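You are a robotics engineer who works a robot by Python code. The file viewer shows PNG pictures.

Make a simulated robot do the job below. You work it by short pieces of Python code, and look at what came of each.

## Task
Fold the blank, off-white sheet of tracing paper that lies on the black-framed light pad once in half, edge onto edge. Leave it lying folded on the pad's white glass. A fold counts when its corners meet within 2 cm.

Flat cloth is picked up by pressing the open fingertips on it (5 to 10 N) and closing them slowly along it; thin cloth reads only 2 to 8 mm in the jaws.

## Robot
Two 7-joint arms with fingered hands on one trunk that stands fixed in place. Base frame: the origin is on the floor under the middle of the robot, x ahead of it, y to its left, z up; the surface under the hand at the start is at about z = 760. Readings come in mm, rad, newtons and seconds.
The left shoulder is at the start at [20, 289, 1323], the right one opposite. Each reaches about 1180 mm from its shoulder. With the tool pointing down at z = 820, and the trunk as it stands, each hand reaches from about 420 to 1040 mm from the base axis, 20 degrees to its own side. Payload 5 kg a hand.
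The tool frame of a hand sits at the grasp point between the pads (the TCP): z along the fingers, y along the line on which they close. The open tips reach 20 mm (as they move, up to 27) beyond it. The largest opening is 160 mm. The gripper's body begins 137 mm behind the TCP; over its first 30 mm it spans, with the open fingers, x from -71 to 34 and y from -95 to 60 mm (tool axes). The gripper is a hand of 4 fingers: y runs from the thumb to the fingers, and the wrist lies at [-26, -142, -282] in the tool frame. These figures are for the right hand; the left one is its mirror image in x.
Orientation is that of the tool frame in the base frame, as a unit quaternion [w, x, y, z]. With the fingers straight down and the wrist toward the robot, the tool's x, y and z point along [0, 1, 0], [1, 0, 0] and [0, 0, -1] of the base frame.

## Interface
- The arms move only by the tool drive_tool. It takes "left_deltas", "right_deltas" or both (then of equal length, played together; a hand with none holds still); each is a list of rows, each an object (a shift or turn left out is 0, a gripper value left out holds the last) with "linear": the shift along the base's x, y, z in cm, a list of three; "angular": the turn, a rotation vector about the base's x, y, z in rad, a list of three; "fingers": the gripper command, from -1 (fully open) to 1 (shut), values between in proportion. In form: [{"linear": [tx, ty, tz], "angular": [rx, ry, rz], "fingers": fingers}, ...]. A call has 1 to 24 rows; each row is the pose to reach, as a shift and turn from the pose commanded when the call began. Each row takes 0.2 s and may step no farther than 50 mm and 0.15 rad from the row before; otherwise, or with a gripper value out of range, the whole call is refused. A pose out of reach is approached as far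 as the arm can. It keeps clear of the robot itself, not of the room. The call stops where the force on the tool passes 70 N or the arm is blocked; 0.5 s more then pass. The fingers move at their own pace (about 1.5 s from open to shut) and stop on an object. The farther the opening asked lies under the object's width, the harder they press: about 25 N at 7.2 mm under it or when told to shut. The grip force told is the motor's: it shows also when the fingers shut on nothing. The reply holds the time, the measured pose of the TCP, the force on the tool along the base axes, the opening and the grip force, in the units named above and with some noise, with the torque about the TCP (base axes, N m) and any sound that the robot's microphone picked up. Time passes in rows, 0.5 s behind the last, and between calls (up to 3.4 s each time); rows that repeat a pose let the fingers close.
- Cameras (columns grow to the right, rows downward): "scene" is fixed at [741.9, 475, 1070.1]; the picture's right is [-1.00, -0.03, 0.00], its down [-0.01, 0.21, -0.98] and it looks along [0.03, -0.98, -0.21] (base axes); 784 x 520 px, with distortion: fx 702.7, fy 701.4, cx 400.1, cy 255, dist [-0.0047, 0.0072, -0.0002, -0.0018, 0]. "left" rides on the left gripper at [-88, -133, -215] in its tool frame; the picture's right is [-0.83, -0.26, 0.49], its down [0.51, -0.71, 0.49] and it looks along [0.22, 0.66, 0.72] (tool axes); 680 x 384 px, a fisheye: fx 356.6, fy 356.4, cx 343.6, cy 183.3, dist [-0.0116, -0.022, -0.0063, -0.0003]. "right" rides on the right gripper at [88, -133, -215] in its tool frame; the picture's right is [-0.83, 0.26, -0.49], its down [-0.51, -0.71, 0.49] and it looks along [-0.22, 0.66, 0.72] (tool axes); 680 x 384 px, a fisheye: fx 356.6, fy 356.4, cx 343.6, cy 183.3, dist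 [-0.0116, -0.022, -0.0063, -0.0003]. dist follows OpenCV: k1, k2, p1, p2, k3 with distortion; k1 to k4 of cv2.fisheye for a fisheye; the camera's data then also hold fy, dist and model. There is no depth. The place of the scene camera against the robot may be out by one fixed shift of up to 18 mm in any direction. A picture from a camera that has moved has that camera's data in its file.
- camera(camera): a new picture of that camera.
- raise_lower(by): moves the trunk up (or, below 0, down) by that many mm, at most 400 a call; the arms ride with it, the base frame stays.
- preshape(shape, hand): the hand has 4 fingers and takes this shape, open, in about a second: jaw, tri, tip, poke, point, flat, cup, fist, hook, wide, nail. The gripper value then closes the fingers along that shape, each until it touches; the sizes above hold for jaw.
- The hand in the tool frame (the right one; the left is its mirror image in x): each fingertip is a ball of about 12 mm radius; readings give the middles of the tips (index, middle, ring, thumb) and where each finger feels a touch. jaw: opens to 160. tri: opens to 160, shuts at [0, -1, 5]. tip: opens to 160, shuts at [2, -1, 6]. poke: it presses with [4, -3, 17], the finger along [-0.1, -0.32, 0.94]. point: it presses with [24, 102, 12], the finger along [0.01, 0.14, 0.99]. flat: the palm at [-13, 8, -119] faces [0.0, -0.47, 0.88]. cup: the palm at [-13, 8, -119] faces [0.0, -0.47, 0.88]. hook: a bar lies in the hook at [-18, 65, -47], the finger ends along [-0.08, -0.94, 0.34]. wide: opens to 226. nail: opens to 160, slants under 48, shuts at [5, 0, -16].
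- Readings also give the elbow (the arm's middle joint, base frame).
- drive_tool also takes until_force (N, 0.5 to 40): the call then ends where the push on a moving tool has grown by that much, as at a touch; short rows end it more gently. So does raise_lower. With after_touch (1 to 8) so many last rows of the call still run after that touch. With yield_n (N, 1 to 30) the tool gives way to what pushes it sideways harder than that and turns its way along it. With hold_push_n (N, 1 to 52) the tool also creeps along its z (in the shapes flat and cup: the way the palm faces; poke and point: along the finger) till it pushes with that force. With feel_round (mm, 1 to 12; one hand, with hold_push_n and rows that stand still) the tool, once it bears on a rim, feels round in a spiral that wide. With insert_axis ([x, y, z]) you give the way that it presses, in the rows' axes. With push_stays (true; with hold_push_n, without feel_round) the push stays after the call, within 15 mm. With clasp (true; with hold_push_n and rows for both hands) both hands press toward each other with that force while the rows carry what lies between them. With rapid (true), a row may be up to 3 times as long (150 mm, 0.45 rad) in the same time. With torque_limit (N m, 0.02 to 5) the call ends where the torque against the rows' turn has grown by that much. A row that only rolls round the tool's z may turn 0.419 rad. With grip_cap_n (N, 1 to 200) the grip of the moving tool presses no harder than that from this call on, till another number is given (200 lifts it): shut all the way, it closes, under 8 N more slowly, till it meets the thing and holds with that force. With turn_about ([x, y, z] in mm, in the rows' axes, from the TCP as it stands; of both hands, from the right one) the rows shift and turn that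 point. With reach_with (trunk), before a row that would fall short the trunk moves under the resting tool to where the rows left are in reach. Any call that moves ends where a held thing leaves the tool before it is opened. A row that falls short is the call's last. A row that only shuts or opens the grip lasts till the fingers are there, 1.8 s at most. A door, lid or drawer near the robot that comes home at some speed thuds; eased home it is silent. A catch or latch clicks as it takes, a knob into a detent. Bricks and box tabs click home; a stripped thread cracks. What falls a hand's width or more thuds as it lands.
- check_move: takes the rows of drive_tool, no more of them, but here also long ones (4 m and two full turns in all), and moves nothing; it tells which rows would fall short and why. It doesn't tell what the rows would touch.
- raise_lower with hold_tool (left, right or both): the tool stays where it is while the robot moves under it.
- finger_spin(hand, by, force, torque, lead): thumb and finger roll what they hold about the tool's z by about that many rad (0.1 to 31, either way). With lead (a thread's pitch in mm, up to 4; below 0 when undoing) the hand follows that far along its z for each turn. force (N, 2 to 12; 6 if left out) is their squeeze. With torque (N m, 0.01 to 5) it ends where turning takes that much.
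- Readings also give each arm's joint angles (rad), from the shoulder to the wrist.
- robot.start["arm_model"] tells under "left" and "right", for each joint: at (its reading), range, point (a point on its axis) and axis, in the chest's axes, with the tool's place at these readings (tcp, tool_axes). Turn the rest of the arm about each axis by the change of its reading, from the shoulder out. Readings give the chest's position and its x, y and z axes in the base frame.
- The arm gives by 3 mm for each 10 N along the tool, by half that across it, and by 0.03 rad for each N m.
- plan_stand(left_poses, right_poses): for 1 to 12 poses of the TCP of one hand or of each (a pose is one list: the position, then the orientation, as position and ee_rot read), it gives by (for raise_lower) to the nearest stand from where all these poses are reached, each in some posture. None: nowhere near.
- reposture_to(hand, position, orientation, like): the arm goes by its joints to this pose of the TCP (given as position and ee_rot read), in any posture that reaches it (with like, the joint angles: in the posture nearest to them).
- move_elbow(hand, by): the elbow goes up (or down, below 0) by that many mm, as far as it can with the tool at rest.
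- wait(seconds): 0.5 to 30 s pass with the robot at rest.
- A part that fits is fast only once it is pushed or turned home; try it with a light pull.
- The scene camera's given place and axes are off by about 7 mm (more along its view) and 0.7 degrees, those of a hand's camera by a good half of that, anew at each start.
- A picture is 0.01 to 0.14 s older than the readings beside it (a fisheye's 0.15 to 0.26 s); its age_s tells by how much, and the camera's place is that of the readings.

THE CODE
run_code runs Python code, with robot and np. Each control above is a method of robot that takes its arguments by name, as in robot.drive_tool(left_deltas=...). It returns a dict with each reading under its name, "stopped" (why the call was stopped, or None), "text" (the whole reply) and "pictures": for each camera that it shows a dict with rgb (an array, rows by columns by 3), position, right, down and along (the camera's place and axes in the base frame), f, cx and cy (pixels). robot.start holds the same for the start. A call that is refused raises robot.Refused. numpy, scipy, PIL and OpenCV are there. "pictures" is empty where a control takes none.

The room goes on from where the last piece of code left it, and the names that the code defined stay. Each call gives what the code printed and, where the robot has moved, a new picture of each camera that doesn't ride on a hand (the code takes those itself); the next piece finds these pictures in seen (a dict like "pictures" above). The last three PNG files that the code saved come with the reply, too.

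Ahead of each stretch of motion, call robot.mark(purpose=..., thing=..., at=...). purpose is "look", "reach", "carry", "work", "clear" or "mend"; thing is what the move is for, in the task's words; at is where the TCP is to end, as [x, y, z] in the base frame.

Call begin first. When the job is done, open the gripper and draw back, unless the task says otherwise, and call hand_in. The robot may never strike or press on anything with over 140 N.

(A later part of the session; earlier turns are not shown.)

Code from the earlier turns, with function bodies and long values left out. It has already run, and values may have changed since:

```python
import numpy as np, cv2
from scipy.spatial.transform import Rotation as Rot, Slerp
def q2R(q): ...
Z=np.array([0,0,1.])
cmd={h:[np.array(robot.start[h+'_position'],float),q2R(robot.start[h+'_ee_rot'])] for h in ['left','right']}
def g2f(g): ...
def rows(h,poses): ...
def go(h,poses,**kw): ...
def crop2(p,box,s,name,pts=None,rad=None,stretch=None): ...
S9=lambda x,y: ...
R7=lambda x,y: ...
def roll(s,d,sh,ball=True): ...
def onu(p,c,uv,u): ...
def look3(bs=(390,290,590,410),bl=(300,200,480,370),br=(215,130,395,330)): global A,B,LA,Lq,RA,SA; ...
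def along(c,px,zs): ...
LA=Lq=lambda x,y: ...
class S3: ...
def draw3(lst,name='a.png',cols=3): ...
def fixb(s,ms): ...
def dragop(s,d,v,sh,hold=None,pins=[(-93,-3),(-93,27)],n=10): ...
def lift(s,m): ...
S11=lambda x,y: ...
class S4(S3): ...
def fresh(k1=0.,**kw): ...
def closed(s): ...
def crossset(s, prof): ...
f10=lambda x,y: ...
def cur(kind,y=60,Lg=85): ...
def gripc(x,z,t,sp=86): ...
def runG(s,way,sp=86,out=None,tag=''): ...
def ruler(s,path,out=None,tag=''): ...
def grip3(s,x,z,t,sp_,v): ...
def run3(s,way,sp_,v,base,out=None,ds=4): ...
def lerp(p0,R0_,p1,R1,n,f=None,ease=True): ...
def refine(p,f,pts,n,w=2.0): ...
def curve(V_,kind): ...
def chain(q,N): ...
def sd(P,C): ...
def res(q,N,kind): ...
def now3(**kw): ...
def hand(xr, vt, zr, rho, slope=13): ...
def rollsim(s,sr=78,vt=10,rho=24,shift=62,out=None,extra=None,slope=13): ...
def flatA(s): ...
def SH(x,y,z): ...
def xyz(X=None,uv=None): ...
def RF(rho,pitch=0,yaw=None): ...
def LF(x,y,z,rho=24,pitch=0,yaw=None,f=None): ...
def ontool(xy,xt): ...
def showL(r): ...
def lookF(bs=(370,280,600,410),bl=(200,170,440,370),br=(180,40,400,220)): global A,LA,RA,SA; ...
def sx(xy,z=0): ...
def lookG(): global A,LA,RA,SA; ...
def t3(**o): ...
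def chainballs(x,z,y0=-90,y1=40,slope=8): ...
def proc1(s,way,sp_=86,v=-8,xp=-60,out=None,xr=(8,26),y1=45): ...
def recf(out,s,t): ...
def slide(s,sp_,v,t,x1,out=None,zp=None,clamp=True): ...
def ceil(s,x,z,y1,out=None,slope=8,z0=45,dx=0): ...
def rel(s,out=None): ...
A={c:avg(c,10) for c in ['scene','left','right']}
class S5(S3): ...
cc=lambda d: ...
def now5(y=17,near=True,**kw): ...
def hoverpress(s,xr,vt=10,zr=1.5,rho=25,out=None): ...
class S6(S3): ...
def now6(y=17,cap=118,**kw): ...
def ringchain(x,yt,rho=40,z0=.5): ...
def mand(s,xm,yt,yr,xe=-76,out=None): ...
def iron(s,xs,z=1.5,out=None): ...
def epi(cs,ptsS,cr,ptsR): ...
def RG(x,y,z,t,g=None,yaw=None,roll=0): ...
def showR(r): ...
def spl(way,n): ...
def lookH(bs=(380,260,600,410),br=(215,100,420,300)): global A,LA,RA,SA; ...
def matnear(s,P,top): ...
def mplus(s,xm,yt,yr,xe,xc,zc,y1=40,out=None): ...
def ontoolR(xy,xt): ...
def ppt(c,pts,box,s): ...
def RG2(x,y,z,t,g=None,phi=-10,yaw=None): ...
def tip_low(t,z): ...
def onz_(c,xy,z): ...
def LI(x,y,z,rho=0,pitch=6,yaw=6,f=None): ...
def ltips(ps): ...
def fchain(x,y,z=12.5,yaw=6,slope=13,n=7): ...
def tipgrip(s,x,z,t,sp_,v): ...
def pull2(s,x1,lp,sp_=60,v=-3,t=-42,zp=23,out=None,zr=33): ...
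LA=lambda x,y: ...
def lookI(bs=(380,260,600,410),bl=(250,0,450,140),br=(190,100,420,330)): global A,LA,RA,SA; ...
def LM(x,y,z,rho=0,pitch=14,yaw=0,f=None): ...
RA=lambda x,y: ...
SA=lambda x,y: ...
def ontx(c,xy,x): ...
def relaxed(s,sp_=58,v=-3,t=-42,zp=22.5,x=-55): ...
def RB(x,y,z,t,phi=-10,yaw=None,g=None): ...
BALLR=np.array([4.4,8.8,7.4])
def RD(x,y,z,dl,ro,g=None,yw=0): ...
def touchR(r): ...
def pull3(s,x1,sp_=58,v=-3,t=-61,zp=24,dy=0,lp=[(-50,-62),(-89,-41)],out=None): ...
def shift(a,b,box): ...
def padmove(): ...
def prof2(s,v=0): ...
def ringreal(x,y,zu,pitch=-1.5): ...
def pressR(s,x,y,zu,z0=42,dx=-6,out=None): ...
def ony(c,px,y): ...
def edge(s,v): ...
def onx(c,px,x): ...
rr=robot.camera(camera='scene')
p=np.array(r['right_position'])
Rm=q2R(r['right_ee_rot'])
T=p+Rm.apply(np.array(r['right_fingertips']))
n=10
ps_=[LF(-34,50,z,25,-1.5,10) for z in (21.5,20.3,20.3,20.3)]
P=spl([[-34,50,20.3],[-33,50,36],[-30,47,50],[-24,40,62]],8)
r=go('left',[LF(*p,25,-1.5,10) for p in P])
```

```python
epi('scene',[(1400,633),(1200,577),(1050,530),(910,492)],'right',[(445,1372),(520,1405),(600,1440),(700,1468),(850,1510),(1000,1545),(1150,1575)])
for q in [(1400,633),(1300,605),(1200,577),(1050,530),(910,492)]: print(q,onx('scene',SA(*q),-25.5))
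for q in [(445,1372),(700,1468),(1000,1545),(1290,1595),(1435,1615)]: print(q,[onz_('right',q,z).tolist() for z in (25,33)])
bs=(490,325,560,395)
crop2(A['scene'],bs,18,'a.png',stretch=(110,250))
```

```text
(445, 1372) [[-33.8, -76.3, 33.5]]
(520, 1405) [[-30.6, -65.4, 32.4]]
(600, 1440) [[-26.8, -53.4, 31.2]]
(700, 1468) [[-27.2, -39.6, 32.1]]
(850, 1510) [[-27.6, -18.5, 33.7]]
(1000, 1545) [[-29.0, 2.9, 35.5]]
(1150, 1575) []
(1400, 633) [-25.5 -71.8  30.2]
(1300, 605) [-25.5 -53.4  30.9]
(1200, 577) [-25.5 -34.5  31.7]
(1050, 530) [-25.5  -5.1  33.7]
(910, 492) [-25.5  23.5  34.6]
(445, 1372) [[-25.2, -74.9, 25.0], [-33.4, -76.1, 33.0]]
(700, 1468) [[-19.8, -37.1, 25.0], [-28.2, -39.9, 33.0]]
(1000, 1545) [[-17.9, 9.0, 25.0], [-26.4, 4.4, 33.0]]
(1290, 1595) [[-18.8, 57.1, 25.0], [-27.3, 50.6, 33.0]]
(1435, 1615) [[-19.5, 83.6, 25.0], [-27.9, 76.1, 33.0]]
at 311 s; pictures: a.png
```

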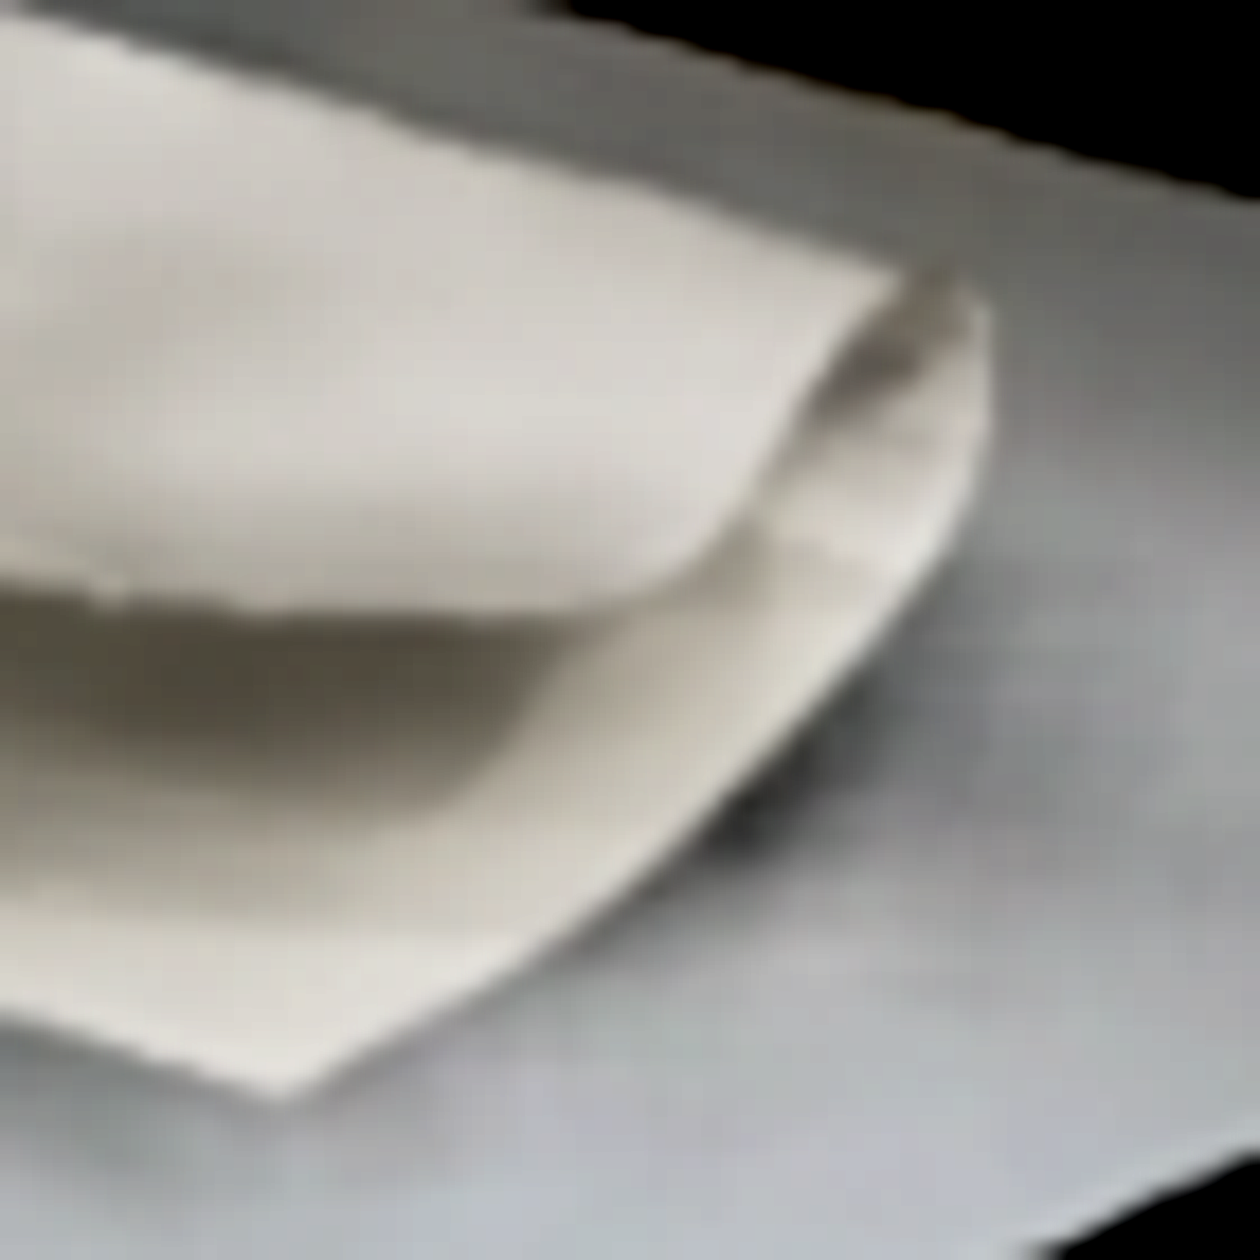

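```python
robot.mark(purpose='work',thing='crease of the tracing paper',at=[float(v) for v in LF(-35,-44,21.5,25,-1.5)[0]])
P=spl([[-24,40,62,10],[-30,10,59,8.5],[-36,-25,55,6.5],[-38,-42,46,5.6],[-37,-44,34,5.6],[-35,-44,21.5,5.6]],15)
ps_=[LF(*p[:3],25,-1.5,p[3]) for p in P]; ps_+=[ps_[-1]]*3
r=go('left',ps_); showL(r)
lookI(bs=(340,250,600,420),bl=(150,0,520,220),br=(150,60,450,360))
```

```text
t 315.1 stopped None uvz [ 146.7 -139.9  720.1] F [0.6, 0.9, 0.1] T [0.02, -0.06, 0.0] gap 153.6 grip 0.0
 tips tool [[-21.2, 152.3, -39.2], [18.2, 168.8, -31.2], [57.3, 156.3, -37.6], [-65.9, 90.6, -75.4]]
 tips uvz [[109.3, -30.9, 829.2], [71.6, -15.8, 813.6], [37.9, -32.8, 796.3], [155.6, -98.8, 848.4]]
  | left_mean force: [0.2, -0.3, 0.48]
  | right_mean force: [1.09, 2.67, 6.44]
  | right_touch: [[8.6, 15.8, 15.4], [-17.5, 53.5, -41.0], -, -]
 L tips xyz (index,middle,ring,thumb) [[35.8, -50.3, 56.6], [-0.3, -31.6, 41.0], [-35.5, -45.3, 23.7], [75.2, -122.4, 75.8]] F [0.2, -0.3, 0.48]
at 315 s; pictures: scene, a.png, c.png
```

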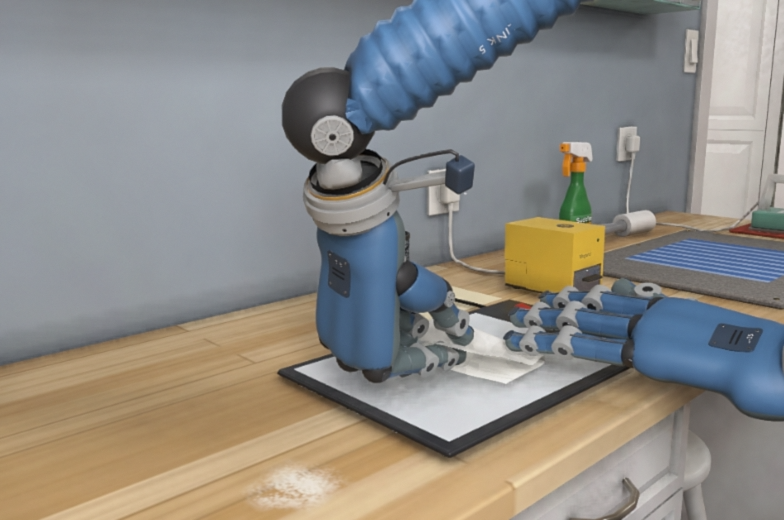

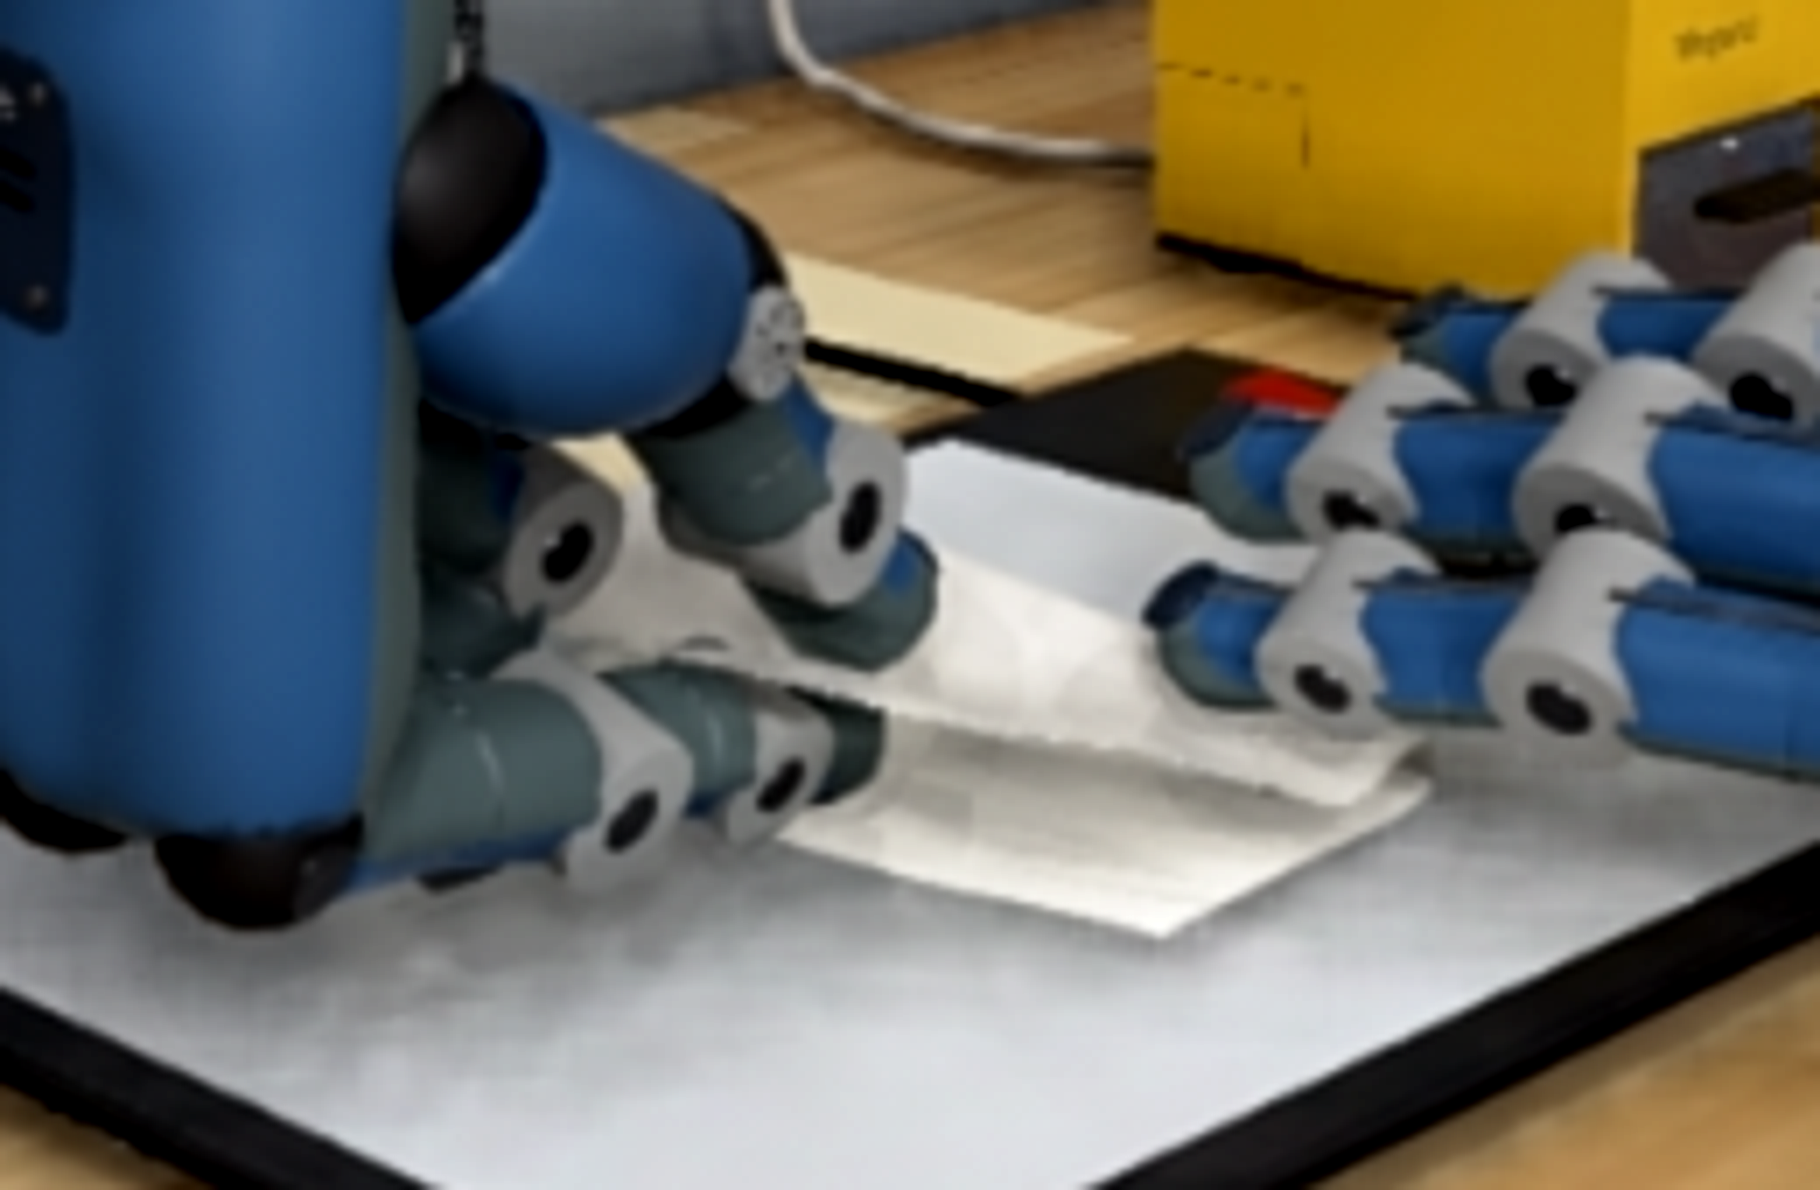

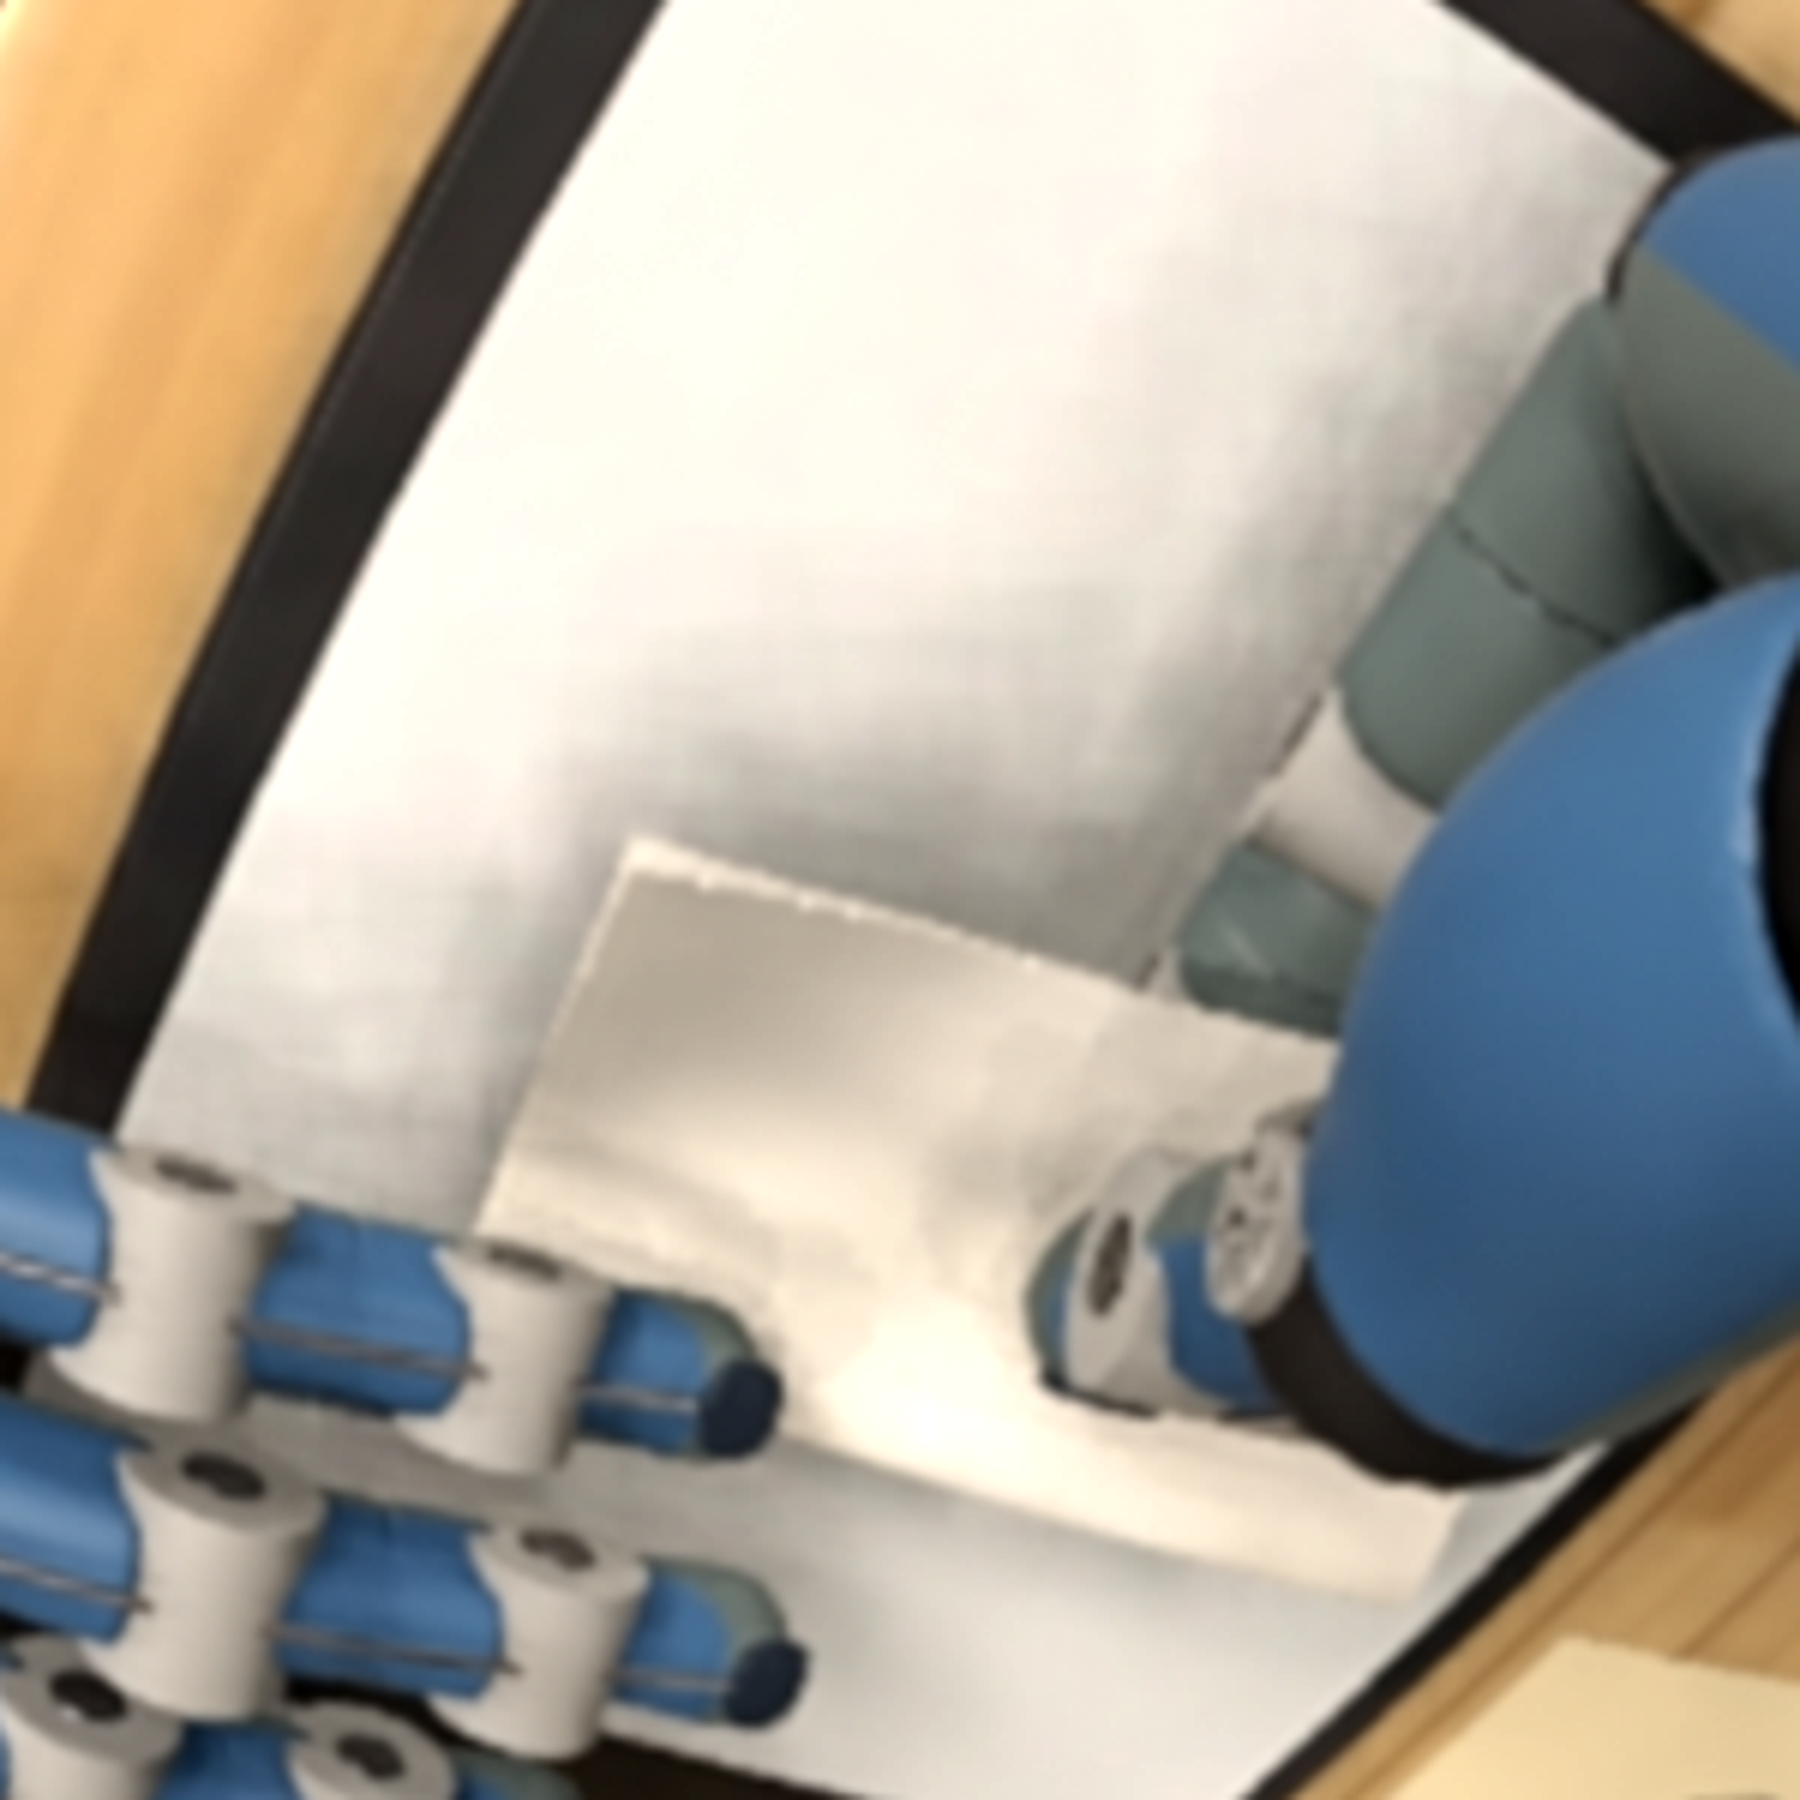

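```python
bs=(490,325,560,395)
crop2(A['scene'],bs,18,'b.png',stretch=(110,250)); Apress=A
robot.mark(purpose='clear',thing='crease of the tracing paper',at=[float(v) for v in LF(-15,-50,70,25,-1.5)[0]])
P=spl([[-35,-44,21.5],[-34,-44,36],[-28,-46,54],[-15,-50,70]],8)
r=go('left',[LF(*p,25,-1.5) for p in P]); showL(r)
lookH(bs=(340,250,600,420),br=(150,60,450,360))
epi('scene',[(1400,633),(1200,577),(1050,530),(910,492)],'right',[])
```

```text
t 317.4 stopped None uvz [ 167.1 -143.5  766.6] F [-0.2, 0.0, 0.3] T [0.01, 0.03, 0.0] gap 153.6 grip 0.1
 tips tool [[-21.2, 152.3, -39.2], [18.2, 168.8, -31.2], [56.8, 154.4, -38.2], [-65.9, 90.6, -75.4]]
 tips uvz [[129.5, -34.4, 875.6], [91.9, -19.3, 859.9], [59.0, -38.1, 842.3], [175.7, -102.3, 894.9]]
  | right_touch: [[9.0, 15.9, 13.2], [-17.4, 52.7, -41.5], -, -]
 L tips xyz (index,middle,ring,thumb) [[55.5, -55.8, 103.0], [19.6, -37.1, 87.3], [-15.0, -52.6, 69.7], [94.9, -127.9, 122.3]] F [-0.2, 0.0, 0.3]
at 317 s; pictures: scene, b.png, a.png, c.png
```

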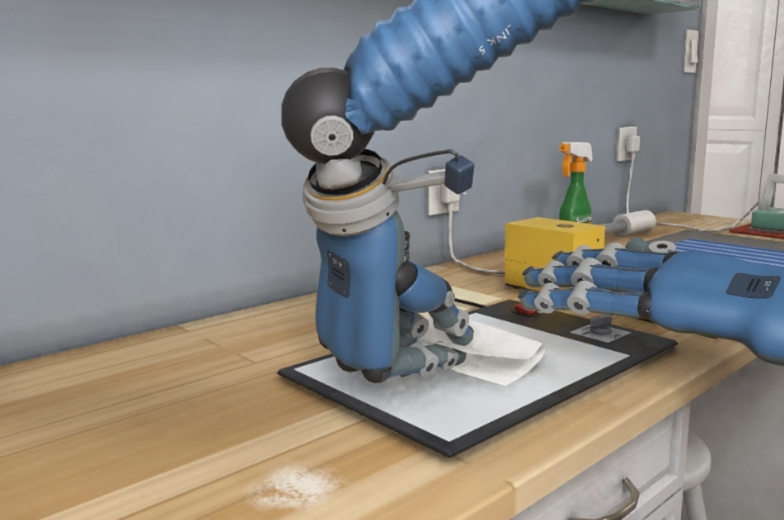

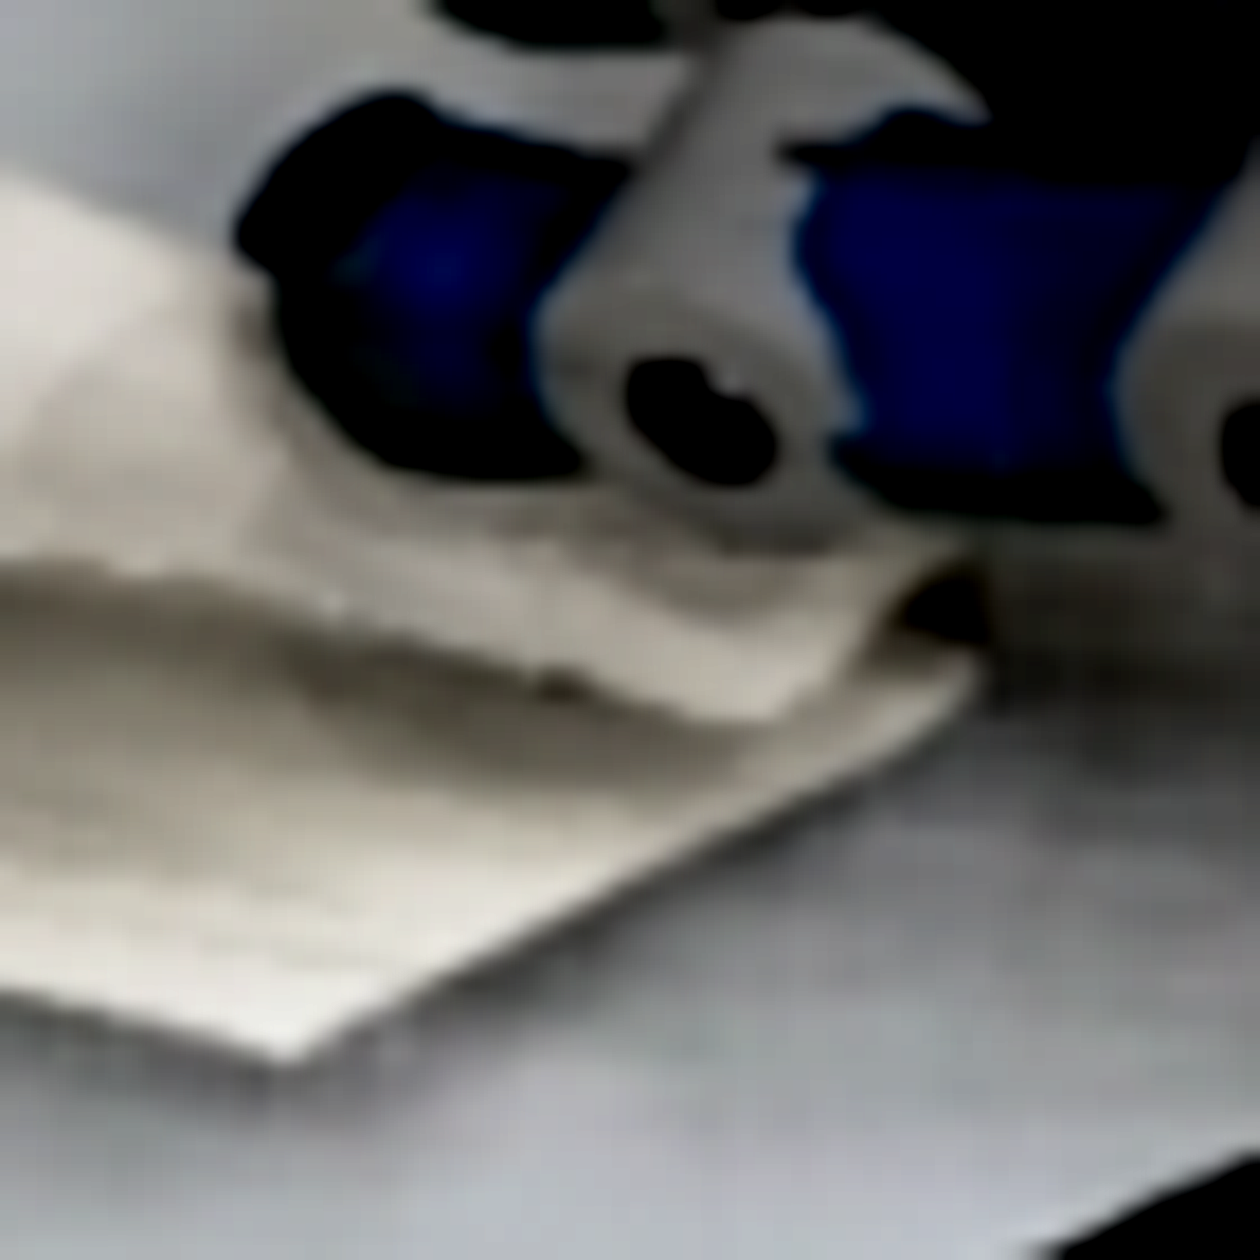

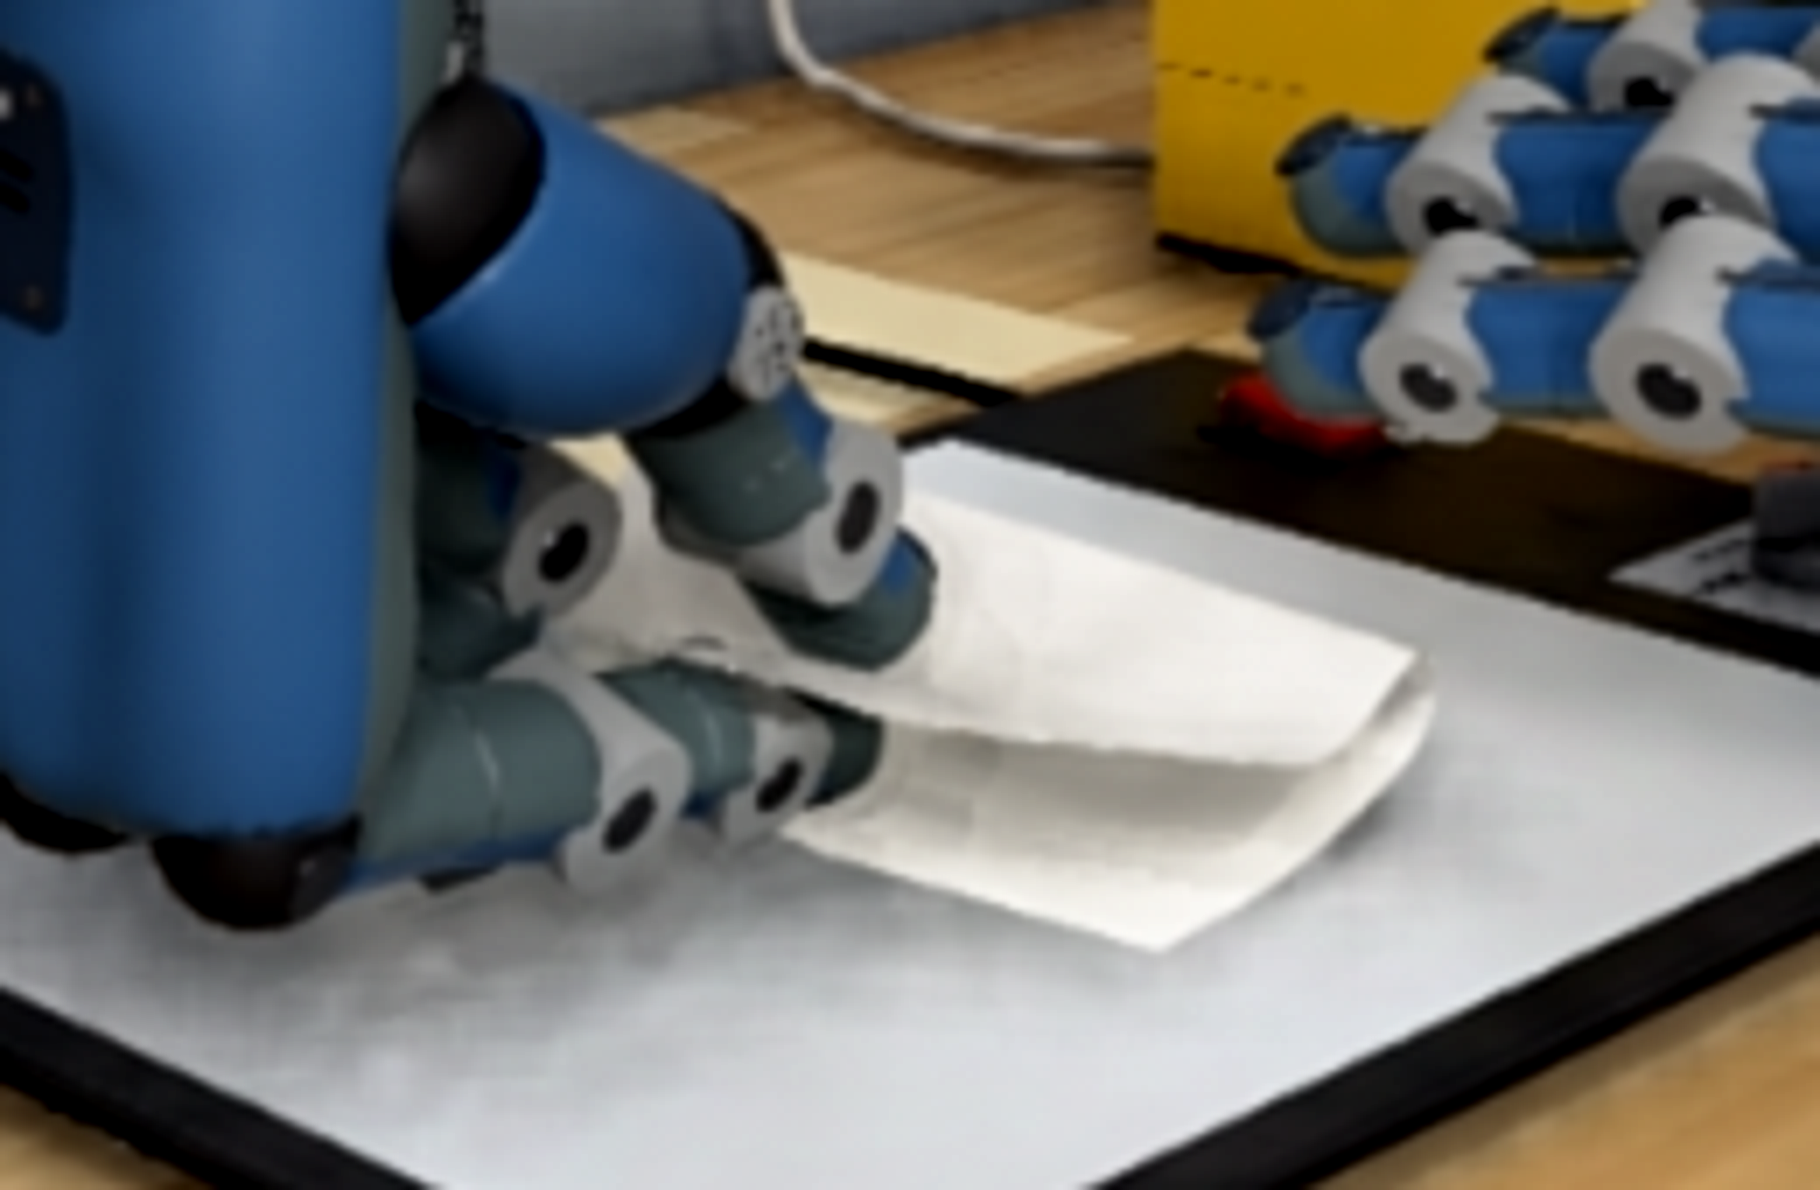

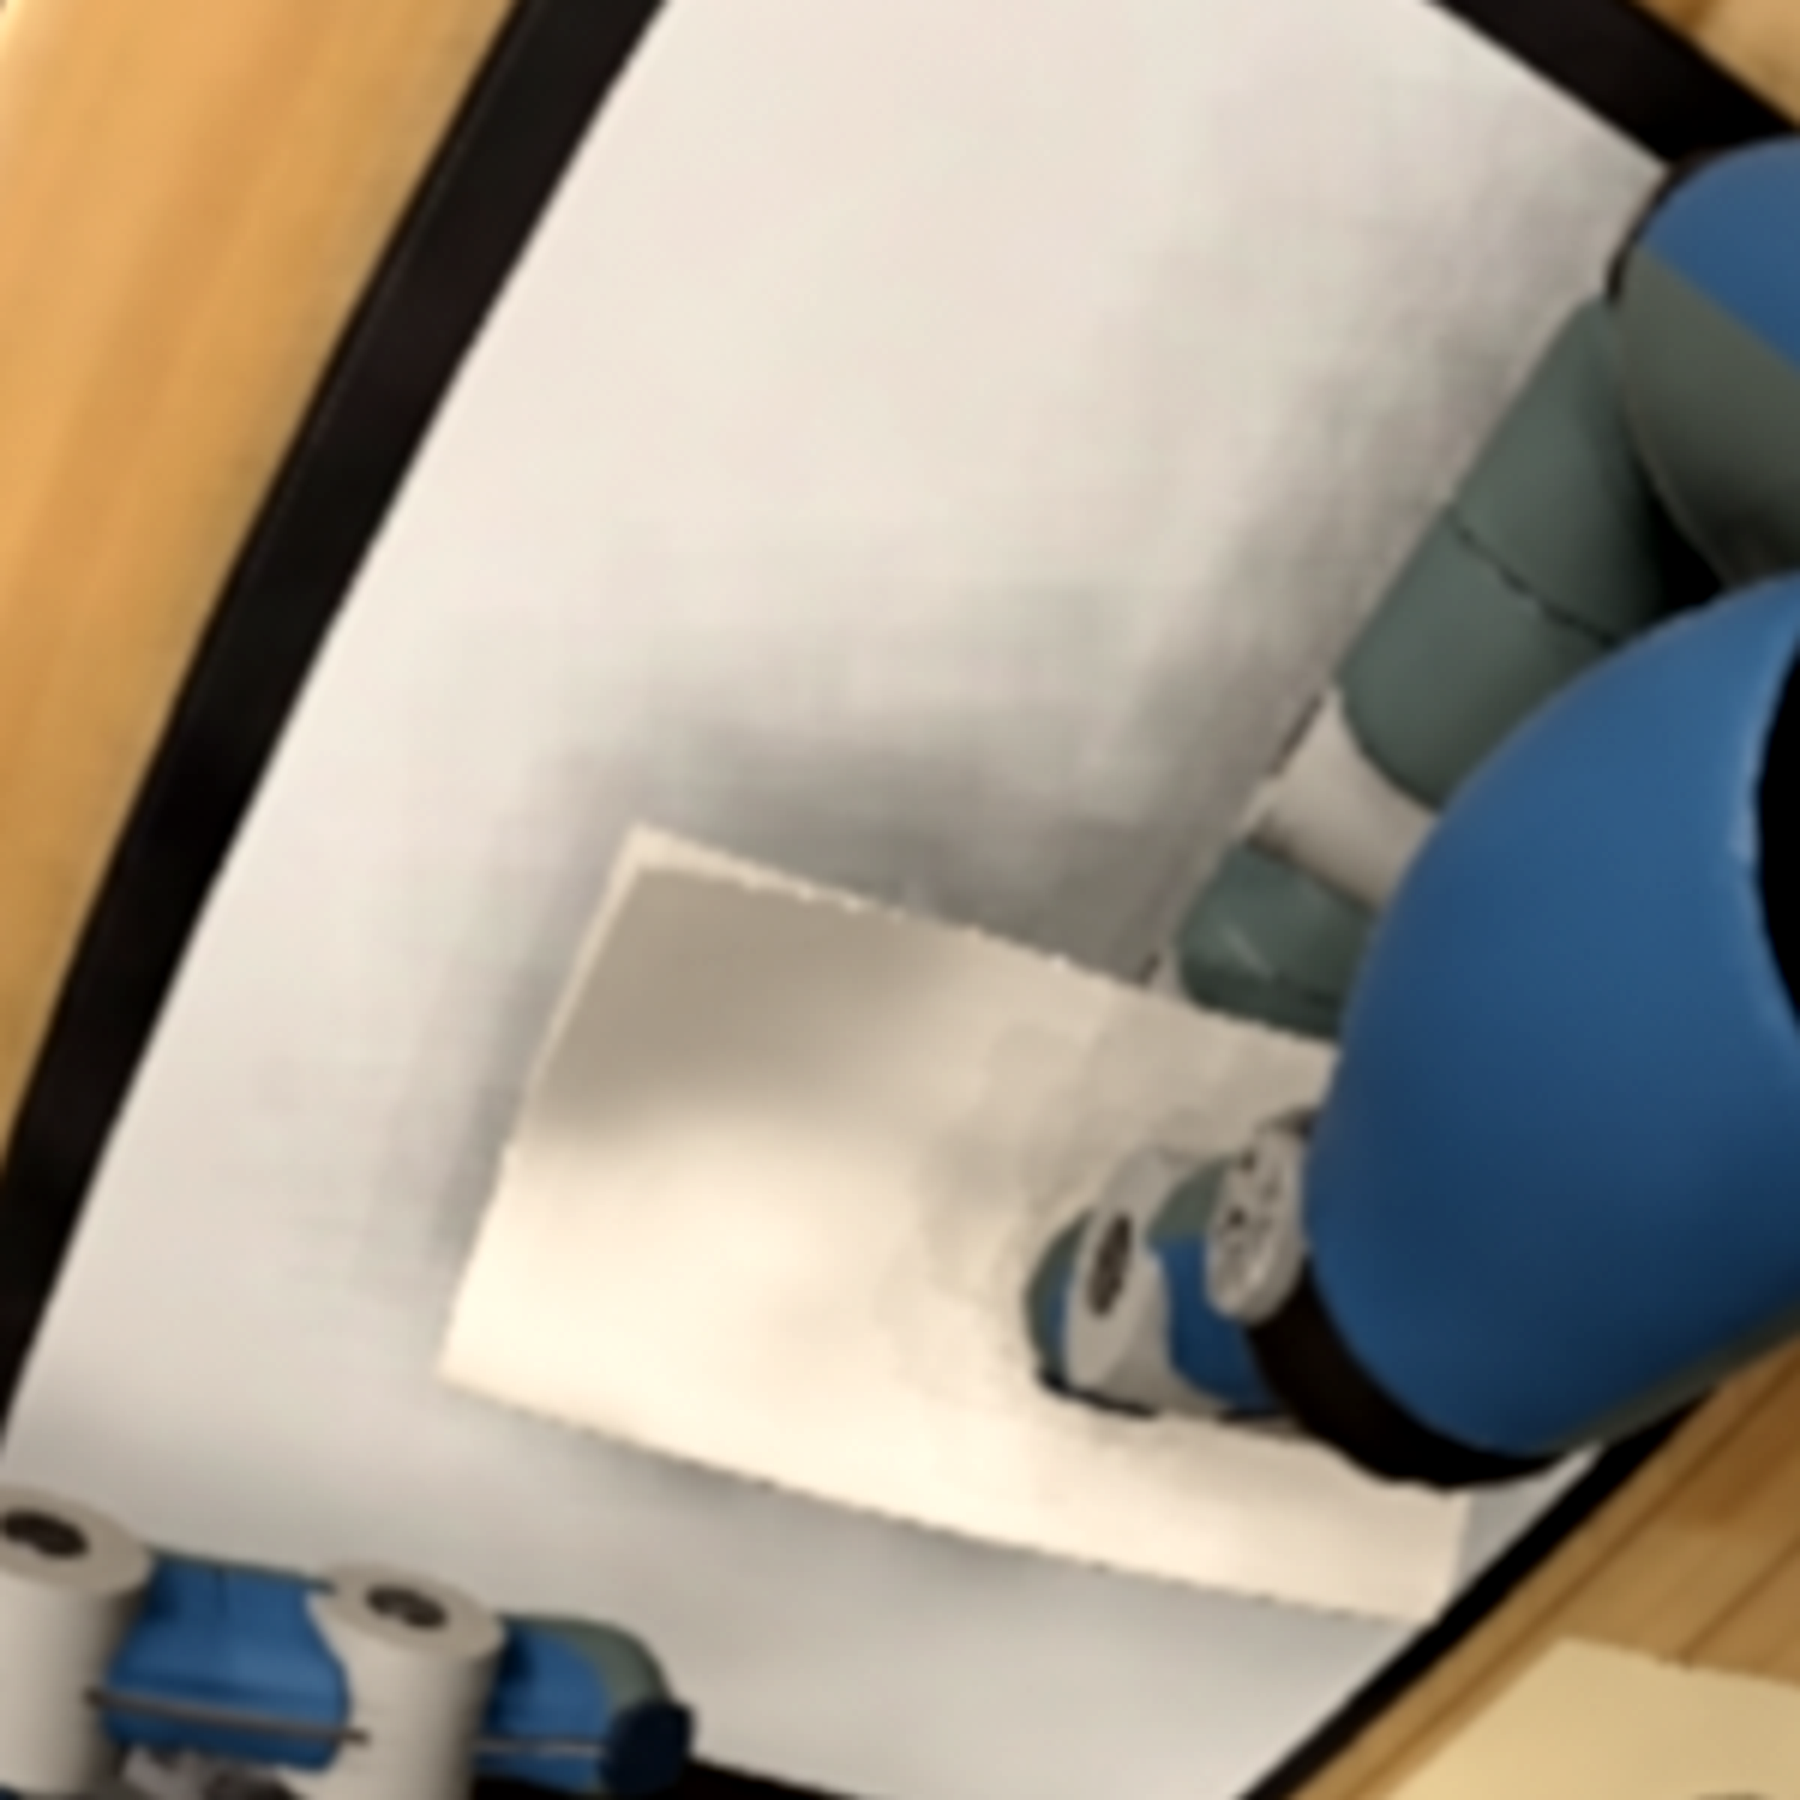

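```python
p0,R0r=cmd['right']; ex=SH(1,0,0)-SH(0,0,0); ey=SH(0,1,0)-SH(0,0,0); yt=R0r.apply([0,1,0])
print('y tool in sheet',yt@ex,yt@ey,yt[2])
def RX(dx,dz,s,g,back=0,dy=0):
    Rm=Rot.from_rotvec(ey*np.radians(back))*R0r
    return (p0+ex*dx+ey*dy+Z*dz-yt*s,Rm,None if g is None else g2f(g))
for b in (-10,10): print(b,RX(0,0,0,0,b)[1].apply([0,0,1])[2], R0r.apply([0,0,1])[2])
seq=[(0,2.5,0,0),(0,5,1,0),(0,5,4,4),(0,5,8,12),(-4,5,11,20),(-11,5,12,24),(-20,5,12,24),(-31,5,12,24),(-43,5,12,24),(-55,5,12,24),(-66,7,12,24),(-76,13,12,24),(-84,24,12,24),(-89,38,12,24),(-92,52,12,24),(-93,62,12,24),(-93,66,12,24)]
ps_=[RX(*q) for q in seq]
print(robot.check_move(right_deltas=rows('right',ps_))['text'])
```

```text
y tool in sheet -0.45561101423958955 0.23386634880393928 -0.8589092702961738
-10 -0.3094900030780944 -0.4699072014710949
10 -0.6160465073319155 -0.4699072014710949
right hand would fall short: row 8, 9, 10, 11, 12, 13, 14, 15, 16, 17 (row 8: the arm is stretched; short by 7.0 mm and 0.0 rad; no clear posture reaches the last pose from here; it does with the tool turned by [0.349, -0.367, 0.105] rad about the base axes; with reach_with the robot looks for a place from which the rows are in reach)
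right fingertips at the last pose, as now bent (base frame): [[761.0, -204.0, 859.0], [822.0, -154.0, 919.0], [847.0, -168.0, 933.0], [754.0, -211.0, 879.0]]
at 317 s; pictures: scene
```

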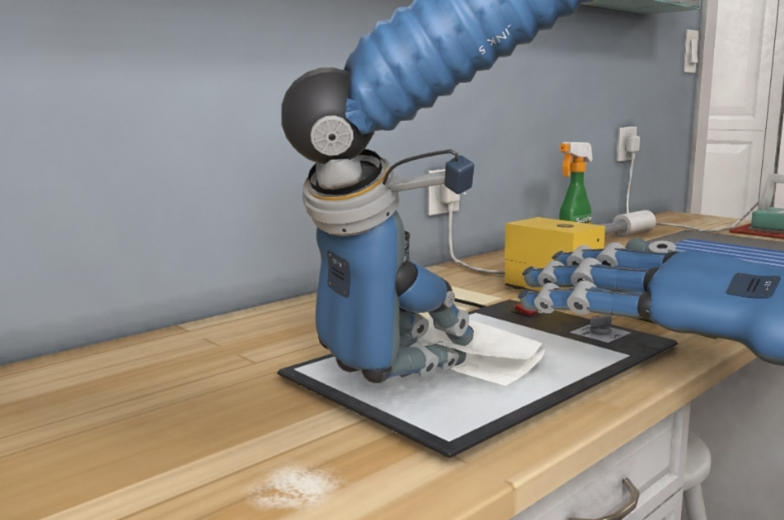

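```python
BALL=np.array(r['right_fingertips'][0]); print(BALL, BALLR)
b0=p0+R0r.apply(BALL)
def RX(dx,dz,g,back=0,dy=0,yaw=0,gs=None):
    Rm=Rot.from_rotvec(Z*np.radians(yaw))*Rot.from_rotvec(ey*np.radians(back))*R0r
    gs=g if gs is None else gs
    return (b0+ex*dx+ey*dy+Z*dz-Rm.apply(BALL+[0,gs/2,0]),Rm,None if g is None else g2f(g))
def mk(kb,ky):
    seq=[(0,2.5,0,0),(0,5,0,2),(0,5,4,8),(0,5,12,16),(-4,5,20,22),(-11,5,24,24),(-20,5,24,24),(-31,5,24,24),(-43,5,24,24),(-55,5,24,24),(-66,7,24,24),(-76,13,24,24),(-84,24,24,24),(-89,38,24,24),(-92,52,24,24),(-93,62,24,24),(-93,66,24,24)]
    return [RX(dx,dz,g,back=-dx*kb,dy=dx*ky,gs=gs) for dx,dz,g,gs in seq]
for kb,ky in ((.15,0),(.25,0),(.35,0),(.15,.3),(.25,.2),(.1,.5)):
    print(kb,ky,robot.check_move(right_deltas=rows('right',mk(kb,ky)))['text'][:260])
```

```text
[4.  8.  6.8] [4.4 8.8 7.4]
0.15 0 every row is in reach
right fingertips at the last pose, as now bent (base frame): [[759.0, -206.0, 857.0], [810.0, -169.0, 935.0], [833.0, -186.0, 949.0], [750.0, -216.0, 875.0]]
0.25 0 every row is in reach
right fingertips at the last pose, as now bent (base frame): [[758.0, -207.0, 856.0], [800.0, -180.0, 942.0], [822.0, -199.0, 957.0], [747.0, -219.0, 871.0]]
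0.35 0 every row is in reach
right fingertips at the last pose, as now bent (base frame): [[758.0, -207.0, 854.0], [791.0, -192.0, 947.0], [810.0, -213.0, 961.0], [745.0, -222.0, 866.0]]
0.15 0.3 every row is in reach
right fingertips at the last pose, as now bent (base frame): [[738.0, -188.0, 857.0], [788.0, -151.0, 935.0], [811.0, -168.0, 949.0], [728.0, -199.0, 875.0]]
0.25 0.2 every row is in reach
right fingertips at the last pose, as now bent (base frame): [[744.0, -195.0, 856.0], [786.0, -168.0, 942.0], [807.0, -187.0, 957.0], [733.0, -208.0, 871.0]]
0.1 0.5 right hand would fall short: row 15, 16, 17 (row 15: joint 2, 5 at its end (1 is at the shoulder); short by 14.0 mm and 0.017 rad; another posture of the arm reaches the last pose; with reach_with the robot looks for a place from which the rows are in reach)
r
at 317 s; pictures: scene
```

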